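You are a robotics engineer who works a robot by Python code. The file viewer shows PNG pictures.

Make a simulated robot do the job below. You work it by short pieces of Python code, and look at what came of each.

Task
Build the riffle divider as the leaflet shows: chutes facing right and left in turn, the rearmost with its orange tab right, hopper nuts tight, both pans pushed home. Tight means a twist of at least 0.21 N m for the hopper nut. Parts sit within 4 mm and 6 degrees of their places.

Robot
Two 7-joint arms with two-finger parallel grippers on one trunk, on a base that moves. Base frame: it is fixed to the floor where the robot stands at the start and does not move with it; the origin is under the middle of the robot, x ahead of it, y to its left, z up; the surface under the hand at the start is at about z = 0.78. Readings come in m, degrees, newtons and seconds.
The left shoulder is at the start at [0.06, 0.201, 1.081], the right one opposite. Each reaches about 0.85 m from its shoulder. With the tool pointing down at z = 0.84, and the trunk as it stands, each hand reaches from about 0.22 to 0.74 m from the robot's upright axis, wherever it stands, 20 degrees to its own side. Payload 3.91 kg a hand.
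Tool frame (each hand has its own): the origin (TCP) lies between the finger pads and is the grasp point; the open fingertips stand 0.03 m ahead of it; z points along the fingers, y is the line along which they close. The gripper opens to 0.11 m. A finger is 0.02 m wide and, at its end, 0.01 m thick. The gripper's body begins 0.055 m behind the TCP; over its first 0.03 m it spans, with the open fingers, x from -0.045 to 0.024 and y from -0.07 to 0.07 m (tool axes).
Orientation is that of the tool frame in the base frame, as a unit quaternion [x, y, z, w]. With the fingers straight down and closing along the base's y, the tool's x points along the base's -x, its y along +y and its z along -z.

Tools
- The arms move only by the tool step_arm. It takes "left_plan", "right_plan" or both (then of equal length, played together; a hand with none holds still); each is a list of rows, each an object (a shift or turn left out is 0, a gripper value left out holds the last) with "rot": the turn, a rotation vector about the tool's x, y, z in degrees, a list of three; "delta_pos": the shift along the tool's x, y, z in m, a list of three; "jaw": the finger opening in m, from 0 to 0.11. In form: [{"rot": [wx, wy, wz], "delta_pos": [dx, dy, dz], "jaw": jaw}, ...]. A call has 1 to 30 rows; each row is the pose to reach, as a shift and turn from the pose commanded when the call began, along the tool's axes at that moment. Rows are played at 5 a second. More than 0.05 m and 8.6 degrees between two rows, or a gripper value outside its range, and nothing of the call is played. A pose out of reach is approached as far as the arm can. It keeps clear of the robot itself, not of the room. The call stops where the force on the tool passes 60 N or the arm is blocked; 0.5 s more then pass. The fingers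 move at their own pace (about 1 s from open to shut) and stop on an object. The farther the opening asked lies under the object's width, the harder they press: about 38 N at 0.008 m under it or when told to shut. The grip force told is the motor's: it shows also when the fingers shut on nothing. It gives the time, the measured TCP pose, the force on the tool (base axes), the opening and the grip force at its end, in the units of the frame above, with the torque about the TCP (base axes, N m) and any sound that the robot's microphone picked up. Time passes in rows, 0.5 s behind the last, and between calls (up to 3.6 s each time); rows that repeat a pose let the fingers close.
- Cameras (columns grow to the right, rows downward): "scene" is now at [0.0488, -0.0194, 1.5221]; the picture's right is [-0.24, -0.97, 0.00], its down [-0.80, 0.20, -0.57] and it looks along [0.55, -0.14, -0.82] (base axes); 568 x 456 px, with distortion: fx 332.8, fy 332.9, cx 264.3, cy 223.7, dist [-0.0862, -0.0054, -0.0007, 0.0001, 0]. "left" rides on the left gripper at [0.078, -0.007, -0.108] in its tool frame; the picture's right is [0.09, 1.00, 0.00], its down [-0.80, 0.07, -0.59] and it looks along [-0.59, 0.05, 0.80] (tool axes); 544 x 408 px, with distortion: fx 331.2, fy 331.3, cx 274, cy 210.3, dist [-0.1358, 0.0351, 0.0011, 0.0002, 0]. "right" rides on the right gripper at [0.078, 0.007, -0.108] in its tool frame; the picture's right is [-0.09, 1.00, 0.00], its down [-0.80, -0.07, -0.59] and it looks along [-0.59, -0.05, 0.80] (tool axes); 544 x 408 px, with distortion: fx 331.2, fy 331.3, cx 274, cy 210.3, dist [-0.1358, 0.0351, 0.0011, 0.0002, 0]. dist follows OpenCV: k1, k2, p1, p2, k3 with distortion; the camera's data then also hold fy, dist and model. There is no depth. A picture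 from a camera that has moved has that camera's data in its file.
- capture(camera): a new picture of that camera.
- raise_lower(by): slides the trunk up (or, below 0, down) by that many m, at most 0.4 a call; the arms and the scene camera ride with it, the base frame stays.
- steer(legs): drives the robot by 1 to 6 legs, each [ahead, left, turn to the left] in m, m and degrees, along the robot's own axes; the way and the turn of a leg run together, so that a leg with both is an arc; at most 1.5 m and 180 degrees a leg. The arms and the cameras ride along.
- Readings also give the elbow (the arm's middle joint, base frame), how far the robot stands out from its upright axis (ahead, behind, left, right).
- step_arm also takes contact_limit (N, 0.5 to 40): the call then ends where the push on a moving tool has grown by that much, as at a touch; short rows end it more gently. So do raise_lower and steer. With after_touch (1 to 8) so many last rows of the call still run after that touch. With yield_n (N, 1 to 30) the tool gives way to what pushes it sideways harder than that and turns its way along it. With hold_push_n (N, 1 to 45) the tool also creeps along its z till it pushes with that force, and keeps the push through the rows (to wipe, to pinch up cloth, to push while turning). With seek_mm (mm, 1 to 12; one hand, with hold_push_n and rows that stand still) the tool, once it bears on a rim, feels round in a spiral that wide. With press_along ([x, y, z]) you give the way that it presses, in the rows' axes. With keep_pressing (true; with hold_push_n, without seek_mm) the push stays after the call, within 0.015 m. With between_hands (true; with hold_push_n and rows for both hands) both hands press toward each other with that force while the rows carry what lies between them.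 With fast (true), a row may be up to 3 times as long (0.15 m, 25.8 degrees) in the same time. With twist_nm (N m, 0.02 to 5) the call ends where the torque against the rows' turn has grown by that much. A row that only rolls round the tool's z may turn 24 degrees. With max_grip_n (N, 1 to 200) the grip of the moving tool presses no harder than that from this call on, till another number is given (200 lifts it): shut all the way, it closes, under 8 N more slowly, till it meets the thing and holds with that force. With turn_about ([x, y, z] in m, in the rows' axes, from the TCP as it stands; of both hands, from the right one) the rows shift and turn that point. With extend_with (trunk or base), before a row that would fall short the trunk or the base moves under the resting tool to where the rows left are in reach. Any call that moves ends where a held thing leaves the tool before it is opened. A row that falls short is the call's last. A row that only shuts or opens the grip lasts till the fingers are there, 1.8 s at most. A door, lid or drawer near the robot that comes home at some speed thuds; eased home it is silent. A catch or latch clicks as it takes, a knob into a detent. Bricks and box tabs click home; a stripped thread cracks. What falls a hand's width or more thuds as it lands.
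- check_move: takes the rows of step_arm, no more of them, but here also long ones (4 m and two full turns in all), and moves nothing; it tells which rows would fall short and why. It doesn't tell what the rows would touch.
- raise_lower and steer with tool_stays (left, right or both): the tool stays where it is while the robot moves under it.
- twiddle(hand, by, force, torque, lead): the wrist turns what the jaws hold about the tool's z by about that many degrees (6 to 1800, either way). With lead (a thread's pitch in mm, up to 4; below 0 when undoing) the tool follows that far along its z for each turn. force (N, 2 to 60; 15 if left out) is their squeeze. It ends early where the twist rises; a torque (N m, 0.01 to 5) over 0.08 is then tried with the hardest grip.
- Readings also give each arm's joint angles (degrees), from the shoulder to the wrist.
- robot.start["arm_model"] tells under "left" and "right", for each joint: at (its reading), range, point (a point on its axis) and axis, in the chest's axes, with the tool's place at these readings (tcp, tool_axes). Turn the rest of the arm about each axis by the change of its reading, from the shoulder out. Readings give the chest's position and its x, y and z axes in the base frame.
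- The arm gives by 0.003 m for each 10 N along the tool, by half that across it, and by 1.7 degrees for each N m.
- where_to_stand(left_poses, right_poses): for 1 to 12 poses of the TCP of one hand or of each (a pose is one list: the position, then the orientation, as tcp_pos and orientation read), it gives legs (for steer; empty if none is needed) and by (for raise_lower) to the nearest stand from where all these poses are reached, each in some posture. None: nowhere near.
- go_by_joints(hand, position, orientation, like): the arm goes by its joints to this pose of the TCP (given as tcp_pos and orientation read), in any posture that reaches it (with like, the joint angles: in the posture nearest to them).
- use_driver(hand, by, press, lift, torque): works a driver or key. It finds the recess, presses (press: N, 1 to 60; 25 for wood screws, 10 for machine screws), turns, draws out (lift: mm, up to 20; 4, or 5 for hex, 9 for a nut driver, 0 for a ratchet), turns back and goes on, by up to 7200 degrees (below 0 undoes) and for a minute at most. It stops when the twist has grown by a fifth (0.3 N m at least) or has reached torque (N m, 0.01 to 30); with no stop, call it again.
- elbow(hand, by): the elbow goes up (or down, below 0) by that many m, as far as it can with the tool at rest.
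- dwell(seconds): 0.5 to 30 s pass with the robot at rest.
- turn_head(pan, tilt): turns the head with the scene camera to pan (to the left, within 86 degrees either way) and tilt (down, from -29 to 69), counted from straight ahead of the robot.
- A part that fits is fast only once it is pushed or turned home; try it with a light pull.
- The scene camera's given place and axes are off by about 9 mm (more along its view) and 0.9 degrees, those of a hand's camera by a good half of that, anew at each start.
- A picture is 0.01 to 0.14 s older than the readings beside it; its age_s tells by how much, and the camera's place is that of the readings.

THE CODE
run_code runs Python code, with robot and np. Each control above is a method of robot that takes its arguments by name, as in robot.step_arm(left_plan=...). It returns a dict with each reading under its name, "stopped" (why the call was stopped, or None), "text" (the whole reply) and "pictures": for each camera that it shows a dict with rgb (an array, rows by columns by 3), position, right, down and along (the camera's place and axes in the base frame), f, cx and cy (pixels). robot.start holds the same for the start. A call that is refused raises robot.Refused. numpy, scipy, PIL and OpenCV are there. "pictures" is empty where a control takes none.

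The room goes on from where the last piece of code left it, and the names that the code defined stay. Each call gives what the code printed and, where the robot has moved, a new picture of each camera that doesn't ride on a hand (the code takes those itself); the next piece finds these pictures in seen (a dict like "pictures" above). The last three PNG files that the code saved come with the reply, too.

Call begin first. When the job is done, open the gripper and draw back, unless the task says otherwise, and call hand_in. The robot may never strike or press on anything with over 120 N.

Request:
begin()

```text
The code runs in /workdir/runs/start0.
time: 0.0
left_tcp_pos: [0.43, 0.1177, 1.1095]
left_orientation: [0.001, 1.0, 0.0, 0.0]
left_wrist_force: [-0.1, -0.3, -0.7]
left_torque: [-0.03, -0.02, 0.0]
left_width: 0.1098
left_grip_force: 0.1
left_joint angles: [-24.1, 20.0, -1.0, 93.9, -18.7, 75.0, 29.4]
left_elbow: [0.1673, 0.2673, 1.3953]
right_tcp_pos: [0.3598, -0.2625, 1.1319]
right_orientation: [0.0, 1.0, 0.0, 0.001]
right_wrist_force: [0.3, 0.2, -1.3]
right_torque: [0.0, 0.0, 0.0]
right_width: 0.1098
right_grip_force: 0.1
right_joint angles: [9.1, -0.7, 14.8, 104.6, -20.2, 78.7, 10.2]
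right_elbow: [0.0561, -0.3155, 1.3974]
trunk travel left (down, up): [-0.525, 0.065]
robot x, y, heading: [-0.0013, 0.0007, -0.0]
stands out: [0.481, 0.287, 0.335, 0.383]
chest position: [0.0019, 0.0006, 1.0801]
chest axes: [[1.0, 0.0, -0.0014], [0.0, 1.0, 0.0003], [0.0014, -0.0003, 1.0]]
head pan, tilt: [-13.9, 55.3]
at 0 s; pictures: scene
```

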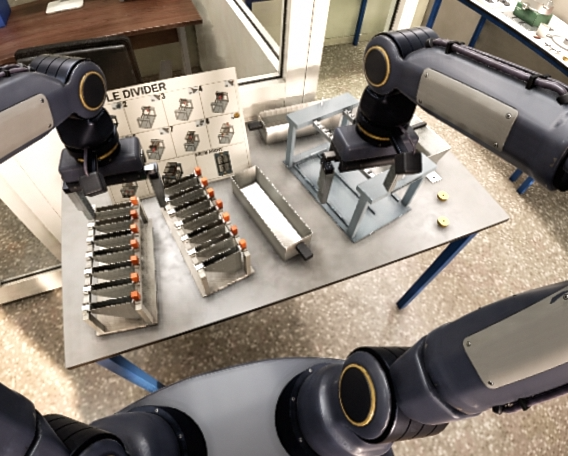

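```python
import numpy as np, cv2, json
from PIL import Image
print(robot.start.keys())
print(robot.start['arm_model'])
def save(p,name,s=2):
    im=Image.fromarray(p['rgb'])
    im=im.resize((im.width*s,im.height*s),Image.LANCZOS); im.save(name)
sc=robot.capture(camera='scene'); print(sc.keys()); print(sc['text'])
p=sc['pictures']['scene']; print({k:v for k,v in p.items() if k!='rgb'})
save(p,'scene.png')
for c in ['left','right']:
    r=robot.capture(camera=c); p=r['pictures'][c]; print({k:v for k,v in p.items() if k!='rgb'}); save(p,c+'.png')
```

```text
dict_keys(['stopped', 'text', 'time', 'left_tcp_pos', 'left_orientation', 'left_wrist_force', 'left_torque', 'left_width', 'left_grip_force', 'left_joint angles', 'left_elbow', 'right_tcp_pos', 'right_orientation', 'right_wrist_force', 'right_torque', 'right_width', 'right_grip_force', 'right_joint angles', 'right_elbow', 'trunk travel left (down, up)', 'robot x, y, heading', 'stands out', 'chest position', 'chest axes', 'head pan, tilt', 'pictures', 'arm_model'])
{'left': {'at': [-24.07, 20.03, -0.97, 93.89, -18.71, 75.0, 29.44], 'range': [[-129.0, 129.0], [-84.0, 118.0], [-147.0, 147.0], [2.0, 152.0], [-164.0, 164.0], [-115.0, 115.0], [-172.0, 172.0]], 'point': [[0.0587, 0.1465, -0.1509], [0.0585, 0.2018, 0.0002], [0.0901, 0.2212, 0.0946], [0.1638, 0.2664, 0.3149], [0.2479, 0.219, 0.2892], [0.4264, 0.1183, 0.2347], [0.4266, 0.1182, 0.1647]], 'axis': [[-0.0013, 0.3432, 0.9393], [0.4083, 0.8576, -0.3128], [-0.3115, -0.1912, -0.9308], [0.3937, 0.8655, -0.3096], [-0.8418, 0.4748, 0.257], [0.4914, 0.8709, 0.0005], [-0.0019, 0.0005, 1.0]], 'slides': [False, False, False, False, False, False, False], 'tcp': [0.4268, 0.1182, 0.0297], 'tool_axes': [[-1.0, -0.0002, -0.0019], [-0.0002, 1.0, -0.0005], [0.0019, -0.0005, -1.0]]},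 'right': {'at': [9.12, -0.65, 14.76, 104.6, -20.25, 78.65, 10.21], 'range': [[-129.0, 129.0], [-84.0, 118.0], [-147.0, 147.0], [2.0, 152.0], [-164.0, 164.0], [-115.0, 115.0], [-172.0, 172.0]], 'point': [[0.0587, -0.1459, -0.1508], [0.0585, -0.201, 0.0004], [0.0573, -0.2356, 0.0957], [0.0543, -0.3163, 0.3181], [0.1508, -0.2991, 0.2988], [0.3557, -0.2627, 0.2579], [0.356, -0.2628, 0.1879]], 'axis': [[0.0013, 0.3426, -0.9395], [0.1581, 0.9276, 0.3385], [-0.0125, -0.3409, 0.94], [-0.0986, 0.9359, 0.3381], [0.9661, 0.1715, -0.1931], [-0.1751, 0.9845, -0.0016], [0.0039, -0.0009, -1.0]], 'slides': [False, False, False, False, False, False, False], 'tcp': [0.3565, -0.2629, 0.0528], 'tool_axes': [[-1.0, 0.0022, -0.0039], [0.0022, 1.0, -0.0009], [0.0039, -0.0009, -1.0]]}}
dict_keys(['stopped', 'text', 'taken', 'pictures'])
taken
{'position': array([ 0.0488, -0.0194,  1.5221]), 'right': array([-0.2395, -0.9709,  0.    ]), 'down': array([-0.7988,  0.197 , -0.5684]), 'along': array([ 0.5519, -0.1361, -0.8227]), 'f': 332.8, 'cx': 264.3, 'cy': 223.7, 'fy': 332.9, 'dist': array([-0.0862, -0.0054, -0.0007,  0.0001,  0.    ]), 'model': 'radial', 'age_s': 0.024}
{'position': array([0.3534, 0.1104, 1.2181]), 'right': array([-0.0897,  0.996 ,  0.0017]), 'down': array([0.8014, 0.0711, 0.5939]), 'along': array([ 0.5914,  0.0546, -0.8046]), 'f': 331.2, 'cx': 274.0, 'cy': 210.3, 'fy': 331.3, 'dist': array([-0.1358,  0.0351,  0.0011,  0.0002,  0.    ]), 'model': 'radial', 'age_s': 0.027}
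{'position': array([ 0.2809, -0.2583,  1.2406]), 'right': array([9.080e-02, 9.958e-01, 1.000e-04]), 'down': array([ 0.7999, -0.0729,  0.5957]), 'along': array([ 0.5932, -0.054 , -0.8032]), 'f': 331.2, 'cx': 274.0, 'cy': 210.3, 'fy': 331.3, 'dist': array([-0.1358,  0.0351,  0.0011,  0.0002,  0.    ]), 'model': 'radial', 'age_s': 0.023}
at 0 s; pictures: scene.png, left.png, right.png
```

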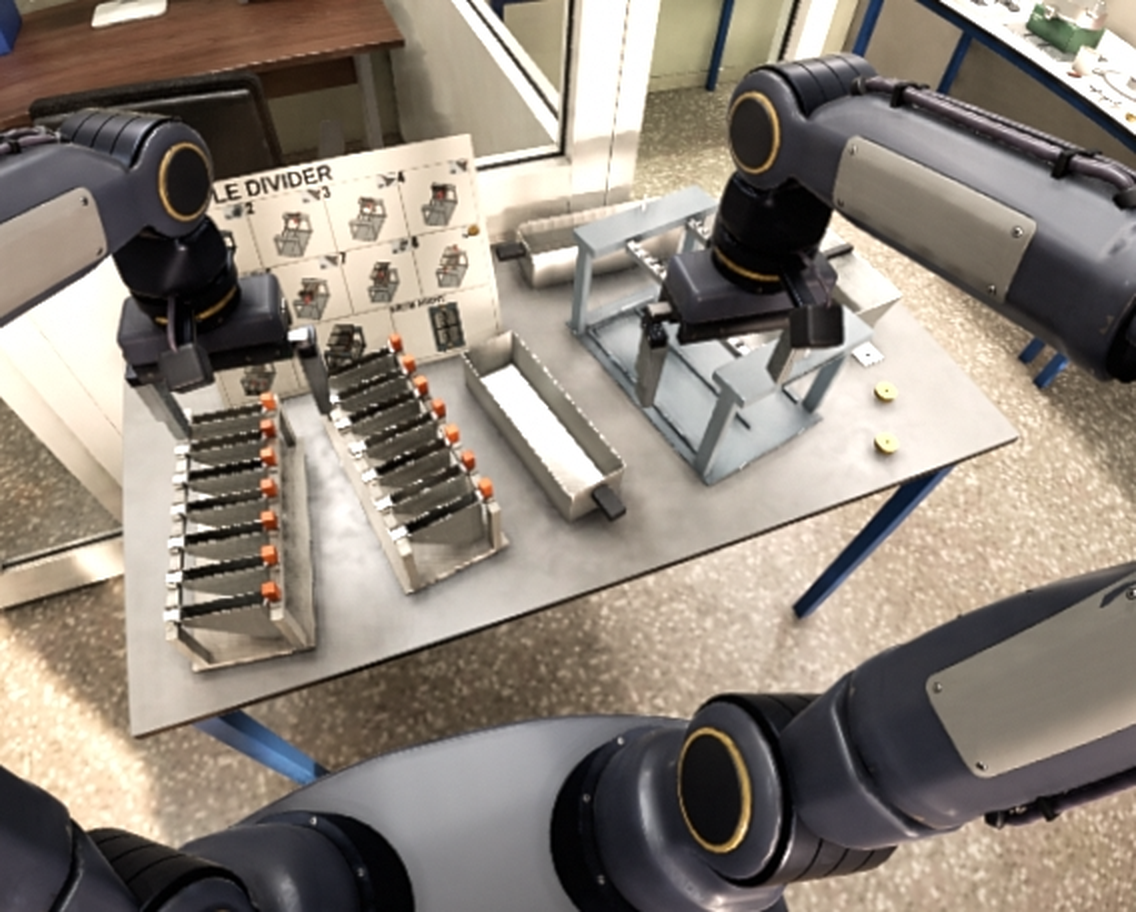

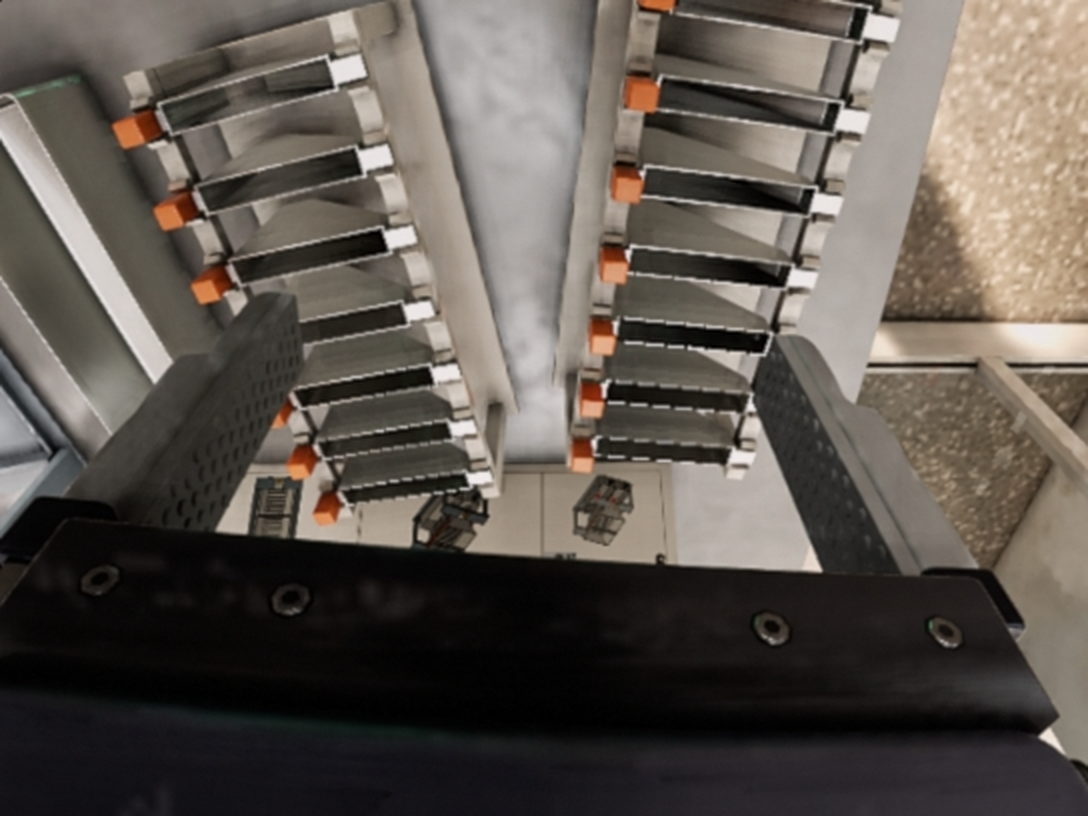

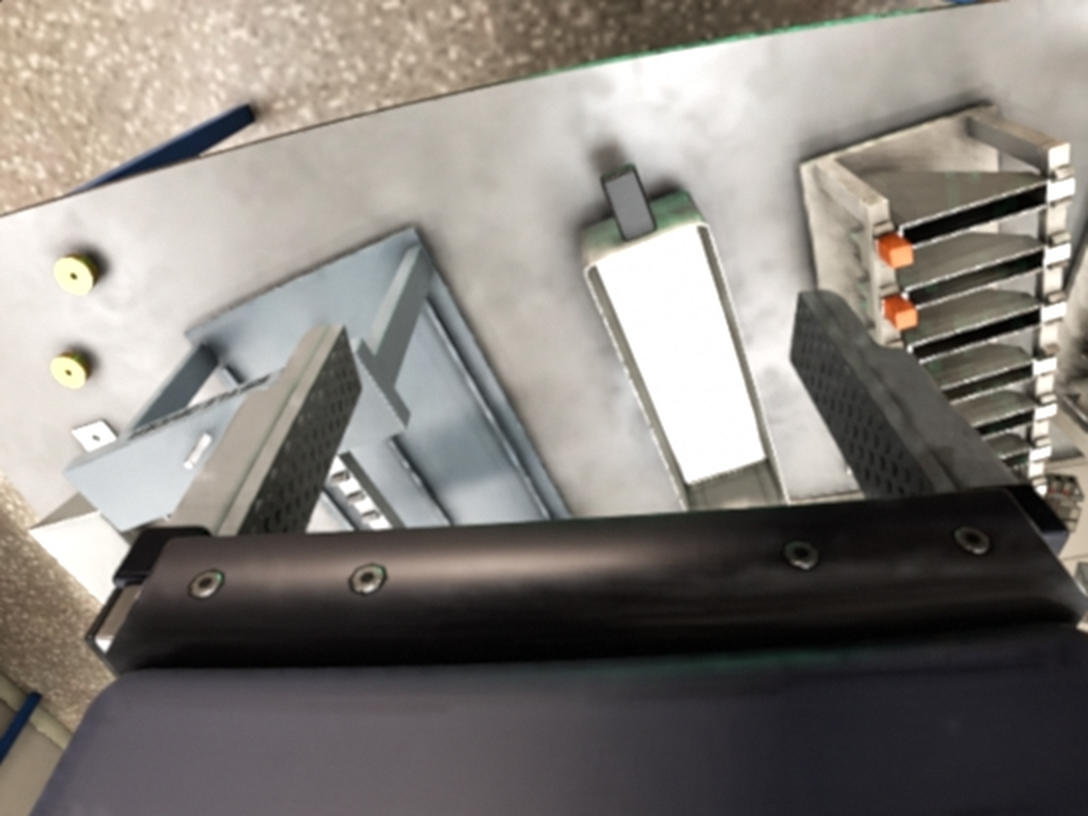

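```python
import time
from scipy.spatial.transform import Rotation as Rot
np.set_printoptions(precision=4,suppress=True,linewidth=160)
def Kd(p):
    return np.array([[p['f'],0,p['cx']],[0,p.get('fy',p['f']),p['cy']],[0,0,1.]]), np.array(p['dist'],float)
def Rc(p):
    M=np.array([p['right'],p['down'],p['along']]).T
    U,_,Vt=np.linalg.svd(M); return U@Vt
def ray(p,u,v):
    K,d=Kd(p)
    x=cv2.undistortPointsIter(np.array([[[u,v]]],float),K,d,None,None,(cv2.TERM_CRITERIA_COUNT|cv2.TERM_CRITERIA_EPS,50,1e-9))[0,0]
    r=Rc(p)@np.array([x[0],x[1],1.]); return np.array(p['position']), r/np.linalg.norm(r)
def onz(p,u,v,z):
    o,r=ray(p,u,v); return o+r*(z-o[2])/r[2]
def proj(p,X):
    K,d=Kd(p); X=np.atleast_2d(np.array(X,float))
    Xc=(X-p['position'])@Rc(p)
    return cv2.projectPoints(Xc,np.zeros(3),np.zeros(3),K,d)[0][:,0]
def tri(obs):
    A=np.zeros((3,3));b=np.zeros(3);rs=[]
    for p,u,v in obs:
        o,r=ray(p,u,v);M=np.eye(3)-np.outer(r,r);A+=M;b+=M@o;rs.append((o,M))
    X=np.linalg.solve(A,b)
    return X,[round(float(np.linalg.norm(M@(X-o)))*1000,1) for o,M in rs]
PICS={}
def cap(c,name=None):
    p=robot.capture(camera=c)['pictures'][c]
    if name: PICS[name]=p
    return p
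S0=cap('scene','S0');L0=cap('left','L0');R0=cap('right','R0')
for n,(u,v) in dict(tableFL=(134,737),tableFR=(1017,437),nut1=(885,391),nut2=(886,441),frameFL=(707,484),frameFR=(820,420),frameRL=(574,330),panFL=(572,520),leafBR=(497,335),leafBL=(215,405),rack1FL=(193,670),rack1FR=(316,648),rack2FL=(408,594),rack2FR=(508,545),pan2=(530,288)).items():
    print(n,onz(S0,u/2,v/2,0.78))
print(tri([(S0,886/2,441/2),(R0,74/2,274/2)]))
print(tri([(S0,885/2,391/2),(R0,68/2,370/2)]))
print(tri([(S0,707/2,484/2),(R0,414/2,228/2)]))
print(tri([(S0,486/2,487/2),(R0,895/2,250/2),(L0,135/2,130/2)]))
```

```text
tableFL [0.2774 0.3664 0.78  ]
tableFR [ 0.3945 -0.833   0.78  ]
nut1 [ 0.5185 -0.6791  0.78  ]
nut2 [ 0.437 -0.631  0.78 ]
frameFL [ 0.4337 -0.3557  0.78  ]
frameFR [ 0.4933 -0.5552  0.78  ]
frameRL [ 0.7442 -0.2633  0.78  ]
panFL [ 0.4254 -0.1687  0.78  ]
leafBR [ 0.7622 -0.1453  0.78  ]
leafBL [0.7277 0.2811 0.78  ]
rack1FL [0.3398 0.3006 0.78  ]
rack1FR [0.335  0.1593 0.78  ]
rack2FL [0.376 0.047 0.78 ]
rack2FR [ 0.4107 -0.0825  0.78  ]
pan2 [ 0.8531 -0.2201  0.78  ]
(array([ 0.4368, -0.6349,  0.7872]), [7.7, 7.7])
(array([ 0.4906, -0.6395,  0.8357]), [8.4, 8.4])
(array([ 0.4605, -0.382 ,  0.7248]), [2.2, 2.2])
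(array([ 0.4305, -0.0732,  0.8999]), [9.2, 3.9, 6.2])
at 0 s; pictures: none, as the robot has not moved
```

```python
from scipy.spatial.transform import Slerp
ST={'last':robot.start}
def upd(r):
    if 'left_tcp_pos' in r or 'right_tcp_pos' in r:
        d=dict(ST['last']); d.update(r); ST['last']=d
    return r
def pose(h):
    r=ST['last']; return np.array(r[h+'_tcp_pos'],float), Rot.from_quat(r[h+'_orientation'])
DOWN=Rot.from_quat([0,1,0,0])
def ori(yaw=0,tilt=0,roll=0):
    # yaw about base z; tilt>0 leans the fingers ahead (toward yawed +x); roll about yawed x
    return Rot.from_euler('z',yaw,degrees=True)*Rot.from_euler('y',-tilt,degrees=True)*Rot.from_euler('x',roll,degrees=True)*DOWN
def rows_to(h,wps,step=0.03,astep=7.0,jaw=None,start=None):
    p0,R0_=start if start is not None else pose(h); rows=[]; pc,Rcur=p0,R0_
    for (p,R) in wps:
        p=pc if p is None else np.array(p,float); R=Rcur if R is None else R
        ang=np.degrees((Rcur.inv()*R).magnitude())
        n=max(1,int(np.ceil(max(np.linalg.norm(p-pc)/step,ang/astep))))
        rv=(Rcur.inv()*R).as_rotvec()
        for i in range(1,n+1):
            t=i/n; pi=pc+(p-pc)*t; Ri=Rcur*Rot.from_rotvec(rv*t)
            row={'delta_pos':R0_.inv().apply(pi-p0).tolist(),'rot':np.degrees((R0_.inv()*Ri).as_rotvec()).tolist()}
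            if jaw is not None: row['jaw']=jaw
            rows.append(row)
        pc,Rcur=p,R
    return rows
def brief(r,h):
    p,R=pose(h)
    print(h,'t',r.get('time'),'stop',r.get('stopped'),'p',p,'z',R.apply([0,0,1]).round(3),'y',R.apply([0,1,0]).round(3),'F',r.get(h+'_wrist_force'),'T',r.get(h+'_torque'),'w',r.get(h+'_width'),'g',r.get(h+'_grip_force'))
def step(h,rows,q=False,**kw):
    r=upd(robot.step_arm(**{h+'_plan':rows},**kw))
    if not q: brief(r,h)
    return r
def chk(h,p,R=None):
    rows=rows_to(h,[(p,R)],step=0.2,astep=40)
    return robot.check_move(**{h+'_plan':rows})['text']
def move(h,p=None,R=None,step_=0.03,astep=7.0,jaw=None,q=False,**kw):
    for k in range(6):
        rows=rows_to(h,[(p,R)],step_,astep,jaw)
        r=step(h,rows[:30],q=q,**kw)
        if len(rows)<=30 or r['stopped']: break
    return r
def show(p,name,s=2,rot=False,crop=None):
    im=Image.fromarray(p['rgb'])
    if crop: im=im.crop(crop)
    if rot: im=im.rotate(180)
    im=im.resize((int(im.width*s),int(im.height*s)),Image.LANCZOS); im.save(name)
print(chk('left',[0.52,0.07,1.08],ori(0,40)))
r=move('left',[0.52,0.07,1.08],ori(0,40))
print(r['text']); print(r['pictures'].keys())
L1=cap('left','L1'); show(L1,'l.png',2,True)
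```

```text
every row is in reach
left t 1.7 stop None p [0.5197 0.0707 1.0815] z [ 0.641 -0.001 -0.767] y [-0.003  1.    -0.003] F [-0.8, 0.7, -0.3] T [-0.02, 0.01, 0.0] w 0.1098 g 0.0
time: 1.7
left_tcp_pos: [0.5197, 0.0707, 1.0815]
left_orientation: [-0.002, 0.94, -0.001, 0.341]
left_wrist_force: [-0.8, 0.7, -0.3]
left_torque: [-0.02, 0.01, 0.0]
left_width: 0.1098
left_grip_force: 0.0
left_joint angles: [-38.3, 24.1, -12.5, 107.5, -58.7, 32.4, 67.8]
left_elbow: [0.1697, 0.2258, 1.3981]
right_tcp_pos: [0.36, -0.2629, 1.1321]
right_orientation: [0.0, 1.0, 0.0, 0.0]
right_wrist_force: [-0.7, 1.3, -0.5]
right_torque: [-0.03, 0.02, -0.01]
right_width: 0.1098
right_grip_force: 0.1
right_joint angles: [9.1, -0.6, 14.8, 104.5, -20.2, 78.8, 10.2]
right_elbow: [0.059, -0.3179, 1.3979]
left joints allow a turn about the tool's z of: [250.0, -210.0]
trunk travel left (down, up): [-0.525, 0.065]
robot x, y, heading: [-0.0013, 0.0007, -0.0]
stands out: [0.546, 0.287, 0.298, 0.383]
chest position: [0.0019, 0.0004, 1.0801]
chest axes: [[1.0, 0.0, -0.0014], [0.0, 1.0, 0.0006], [0.0014, -0.0006, 1.0]]
head pan, tilt: [-13.9, 55.3]
dict_keys([])
at 2 s; pictures: scene, l.png
```

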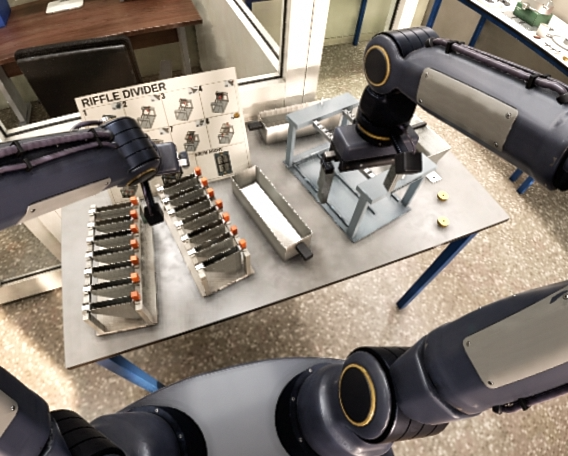

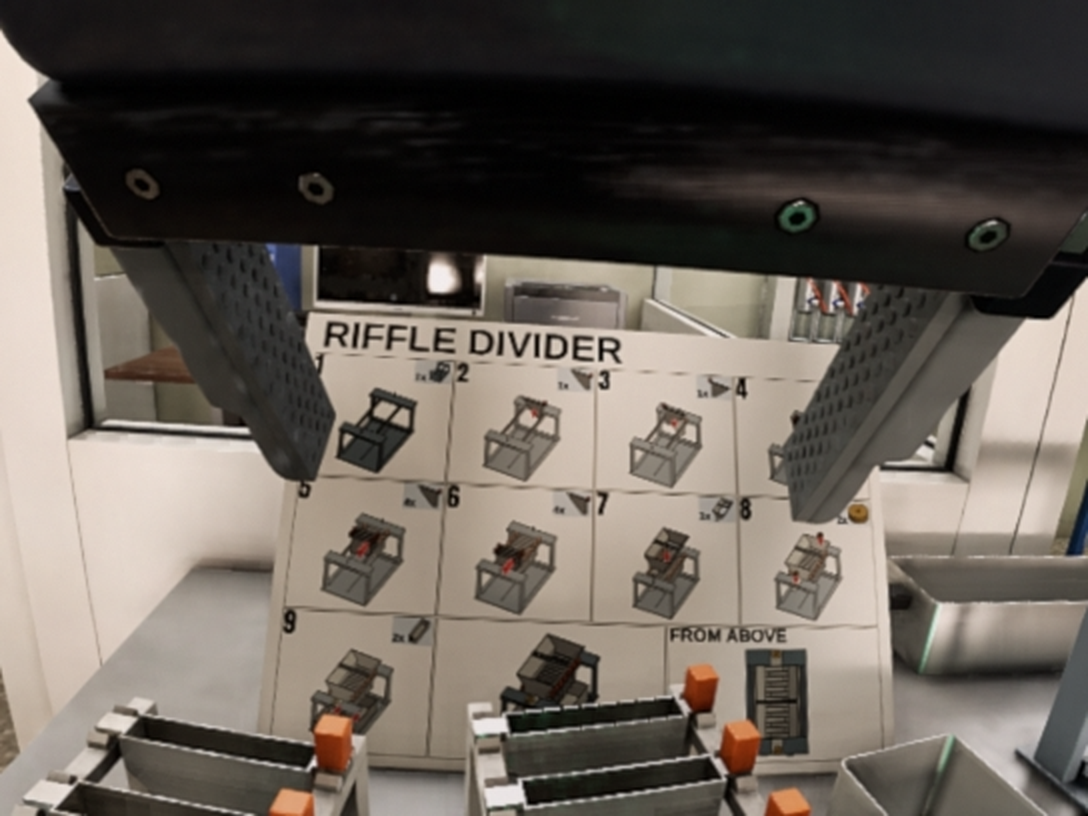

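```python
def un(u,v,s=2): return (544-u/s-0.5, 408-v/s-0.5)   # from 180-rotated, scaled picture
def ns(u,v,s=2): return (u/s-0.5,v/s-0.5)
S1=seen['scene']
print('TL',tri([(S1,75,97),(L1,*un(307,313))]))
print('BR',tri([(S1,248,167),(L1,*un(897,768))]))
print('nuticon',tri([(S0,*ns(473,231)),(L1,*un(858,513))]))
print('tab rear',tri([(S0,*ns(395,341)),(L1,*un(701,675)),(L0,*ns(325,512))]))
print('tab rear L',tri([(S0,*ns(268,399)),(L1,*un(333,725)),(L0,*ns(582,458))]))
```

```text
TL (array([0.8561, 0.2674, 1.0479]), [2.8, 2.8])
BR (array([ 0.6954, -0.1342,  0.8425]), [6.5, 6.5])
nuticon (array([ 0.7951, -0.126 ,  0.9526]), [2.2, 2.2])
tab rear (array([0.633 , 0.0031, 0.939 ]), [1.4, 2.1, 2.6])
tab rear L (array([0.5931, 0.154 , 0.9246]), [8.0, 5.6, 2.4])
at 2 s; pictures: none, as the robot has not moved
```

```python
print(chk('left',[0.73,0.17,1.04],ori(0,35)))
r=move('left',[0.73,0.17,1.04],ori(0,35))
L2=cap('left','L2'); show(L2,'l2.png',3,True,(60,0,484,280))
print(chk('left',[0.73,-0.02,1.04],ori(0,35)))
r=move('left',[0.72,-0.02,1.04],ori(0,35))
L3=cap('left','L3'); show(L3,'l3.png',3,True,(60,0,484,280))
```

```text
every row is in reach
left t 4.0 stop None p [0.7308 0.1697 1.0369] z [ 0.576  0.006 -0.817] y [-0.002  1.     0.006] F [-0.1, 0.4, 0.6] T [0.02, -0.03, 0.0] w 0.1098 g 0.1
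every row is in reach
left t 6.6 stop None p [ 0.7188 -0.0208  1.0427] z [ 0.574 -0.002 -0.819] y [ 0.001  1.    -0.002] F [-0.9, -0.6, 0.5] T [0.0, -0.01, -0.01] w 0.1098 g 0.0
at 7 s; pictures: scene, l2.png, l3.png
```

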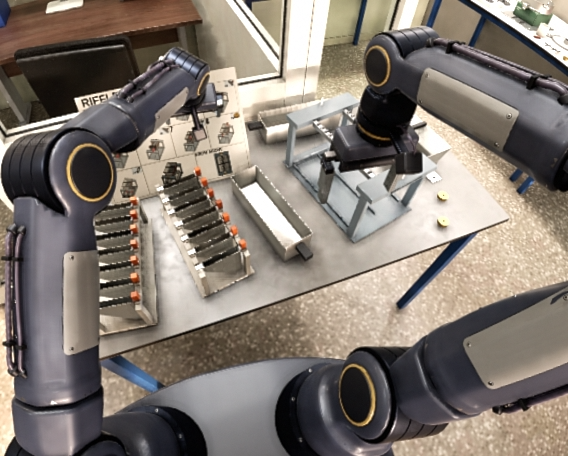

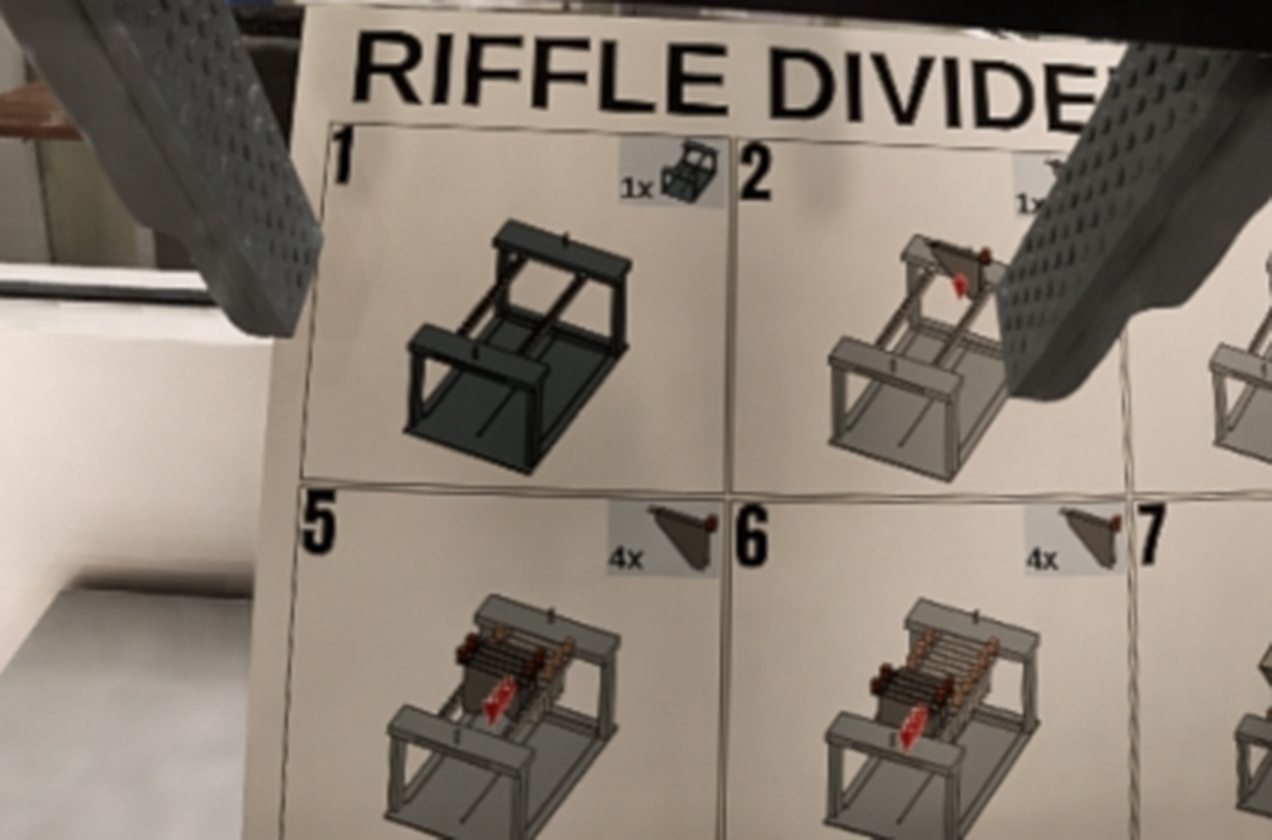

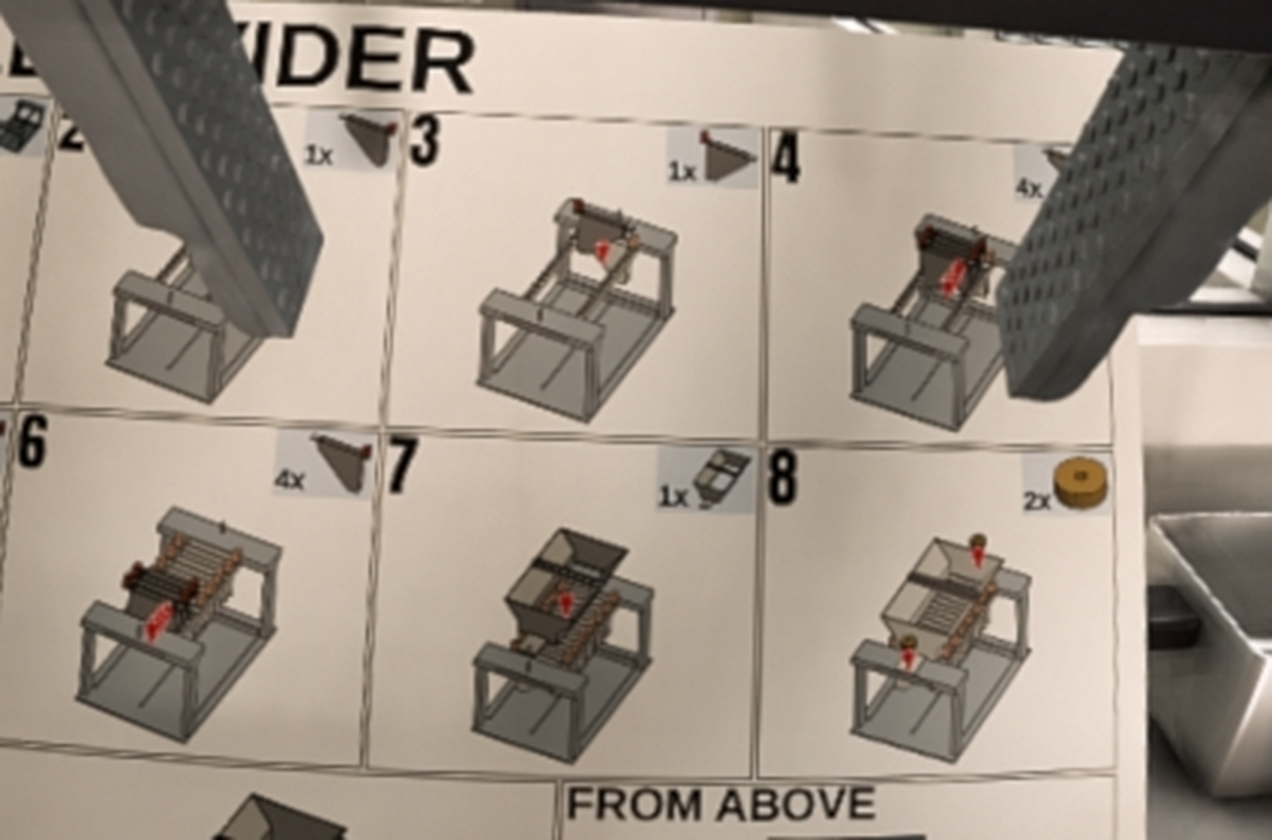

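```python
r=move('left',[0.72,-0.02,0.98],ori(0,15))
L4=cap('left','L4'); show(L4,'l4.png',3,True,(60,0,484,280))
r=move('left',[0.72,0.15,0.98],ori(0,15))
L5=cap('left','L5'); show(L5,'l5.png',3,True,(60,0,484,280))
```

```text
left t 7.7 stop None p [ 0.7186 -0.0174  0.98  ] z [ 0.256 -0.004 -0.967] y [ 0.001  1.    -0.004] F [1.2, -0.4, -0.3] T [-0.03, -0.02, 0.0] w 0.1098 g 0.0
left t 9.5 stop None p [0.722  0.1472 0.9823] z [ 0.26   0.004 -0.966] y [0.001 1.    0.004] F [1.4, 0.5, -0.5] T [0.0, -0.04, -0.04] w 0.1098 g 0.0
at 10 s; pictures: scene, l4.png, l5.png
```

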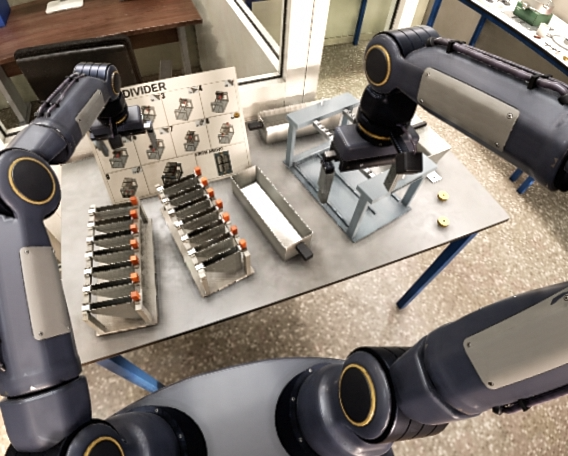

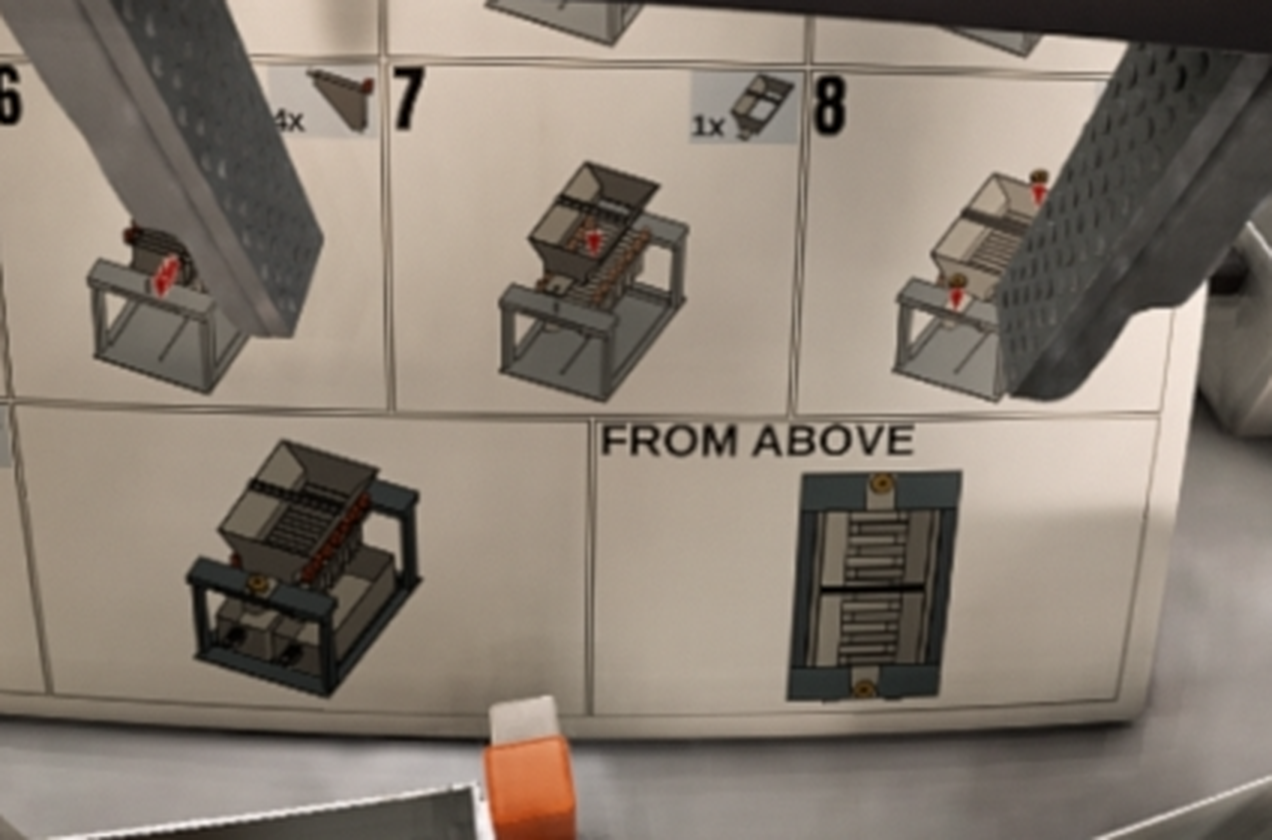

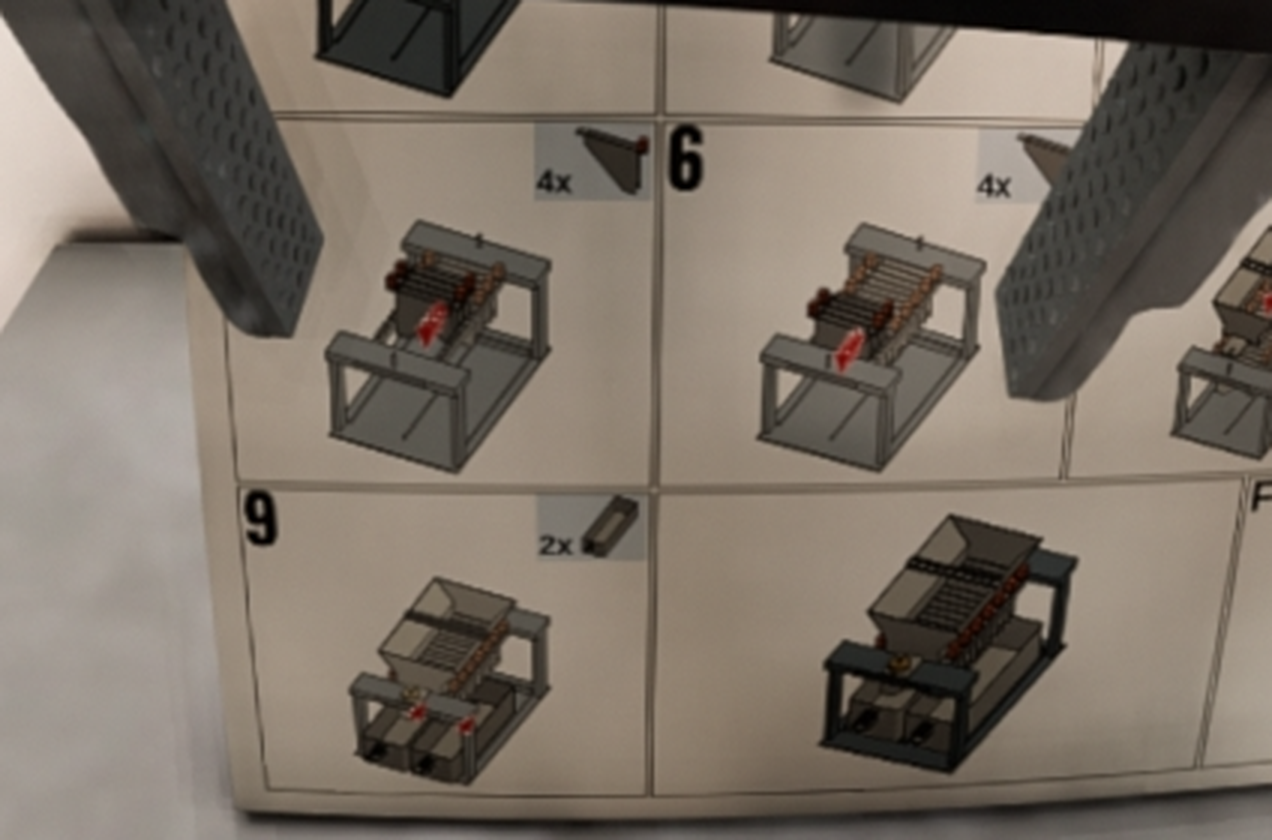

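```python
r=move('left',[0.70,0.15,1.06],ori(0,10))
r=move('left',[0.45,0.20,1.12],ori(0,0))
print(chk('right',[0.52,-0.42,1.15],ori(0,-10)))
r=move('right',[0.52,-0.42,1.15],ori(0,-10))
R1=cap('right','R1'); show(R1,'r1.png',2.3,True,(0,0,544,290))
r=move('right',[0.52,-0.62,1.12],ori(0,-5))
R2=cap('right','R2'); show(R2,'r2.png',2.3,True,(0,0,544,290))
```

```text
left t 10.8 stop None p [0.6995 0.1519 1.0592] z [ 0.177 -0.002 -0.984] y [ 0.002  1.    -0.002] F [-0.4, 0.4, -0.6] T [0.0, 0.01, -0.02] w 0.1098 g 0.1
left t 13.7 stop None p [0.4498 0.1974 1.1217] z [ 0.     0.004 -1.   ] y [0.    1.    0.004] F [0.6, -0.4, 0.4] T [0.0, -0.02, 0.05] w 0.1098 g 0.0
every row is in reach
right t 16.4 stop None p [ 0.5179 -0.4222  1.1526] z [-0.169  0.004 -0.986] y [0.002 1.    0.004] F [0.3, -0.3, 0.1] T [-0.01, 0.0, 0.01] w 0.1098 g 0.0
right t 18.2 stop None p [ 0.5212 -0.5568  1.13  ] z [-0.118 -0.002 -0.993] y [-0.004  1.    -0.002] F [-0.4, -0.4, 0.1] T [0.0, 0.0, -0.01] w 0.1098 g 0.2
at 18 s; pictures: scene, r1.png, r2.png
```

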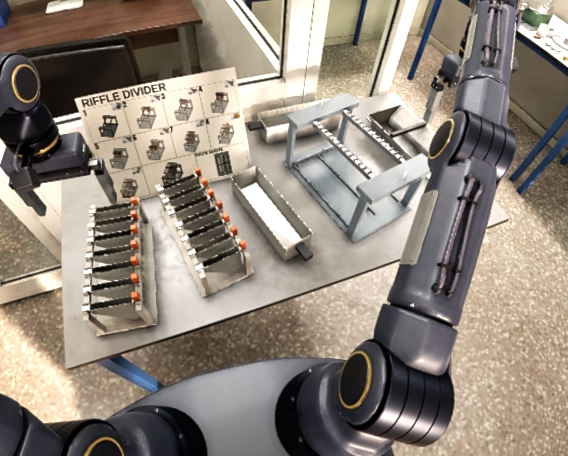

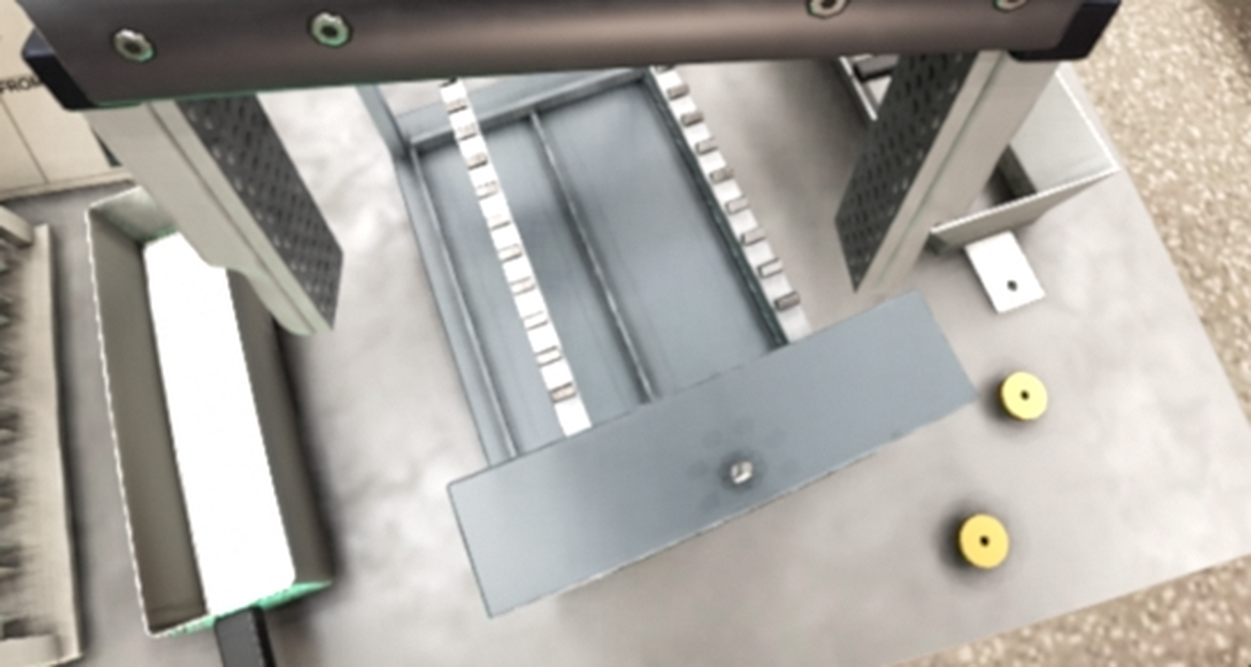

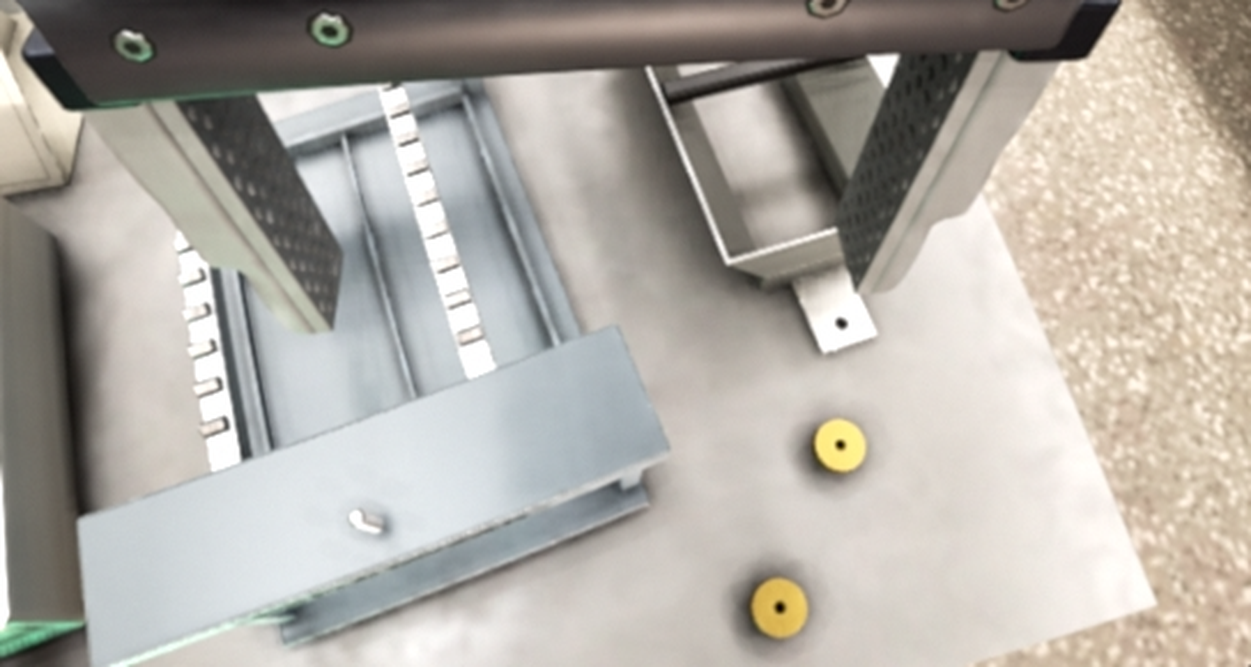

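```python
print(r['text'].split('\n')[0:3], [l for l in r['text'].split('\n') if 'short' in l or 'reach' in l])
r=move('right',[0.40,-0.40,1.15],ori(0,0))
print(chk('left',[0.36,0.30,1.10],ori(-110,0)))
r=move('left',[0.36,0.30,1.10],ori(-110,0))
L6=cap('left','L6'); show(L6,'l6.png',2,True)
r=upd(robot.turn_head(pan=0,tilt=69))
S2=cap('scene','S2'); show(S2,'s2.png',2)
print(r['text'])
```

```text
['time: 18.2', 'left_tcp_pos: [0.4498, 0.1969, 1.1216]', 'left_orientation: [0.0, 1.0, 0.002, 0.0]'] ['right hand out of reach, approached as far as the arm can: row 5 (row 5: joint 6 at its end (1 is at the shoulder); short by 0.006 m and 0.0 degrees)']
right t 20.4 stop None p [ 0.3985 -0.3974  1.1494] z [-0.002 -0.002 -1.   ] y [ 0.004  1.    -0.002] F [-1.0, 1.1, 0.1] T [-0.02, 0.01, -0.02] w 0.1098 g 0.1
every row is in reach
left t 24.1 stop None p [0.3582 0.3013 1.0998] z [-0.005 -0.003 -1.   ] y [ 0.94  -0.341 -0.003] F [-0.4, -0.1, 0.3] T [0.01, 0.01, 0.03] w 0.1098 g 0.0
time: 25.2
left_tcp_pos: [0.3583, 0.3013, 1.1]
left_orientation: [0.817, 0.576, -0.003, -0.002]
left_wrist_force: [0.2, -0.4, 0.3]
left_torque: [-0.01, 0.03, -0.01]
left_width: 0.1098
left_grip_force: 0.1
left_joint angles: [12.3, 0.3, 8.8, 107.3, -21.0, 72.6, -106.7]
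left_elbow: [0.063, 0.3166, 1.3997]
right_tcp_pos: [0.3986, -0.3972, 1.1496]
right_orientation: [0.003, 1.0, -0.003, 0.002]
right_wrist_force: [-0.1, 0.4, 0.0]
right_torque: [-0.01, -0.02, -0.02]
right_width: 0.1098
right_grip_force: 0.1
right_joint angles: [9.7, 6.4, -5.9, 86.1, -19.0, 82.0, -13.5]
right_elbow: [0.0979, -0.3237, 1.3937]
trunk travel left (down, up): [-0.525, 0.065]
robot x, y, heading: [-0.0013, 0.0007, -0.0]
stands out: [0.445, 0.287, 0.403, 0.468]
chest position: [0.001, 0.0002, 1.0826]
chest axes: [[1.0, 0.0, -0.0012], [0.0, 1.0, 0.0002], [0.0012, -0.0002, 1.0]]
head pan, tilt: [0.1, 68.7]
at 25 s; pictures: scene, l6.png, s2.png
```

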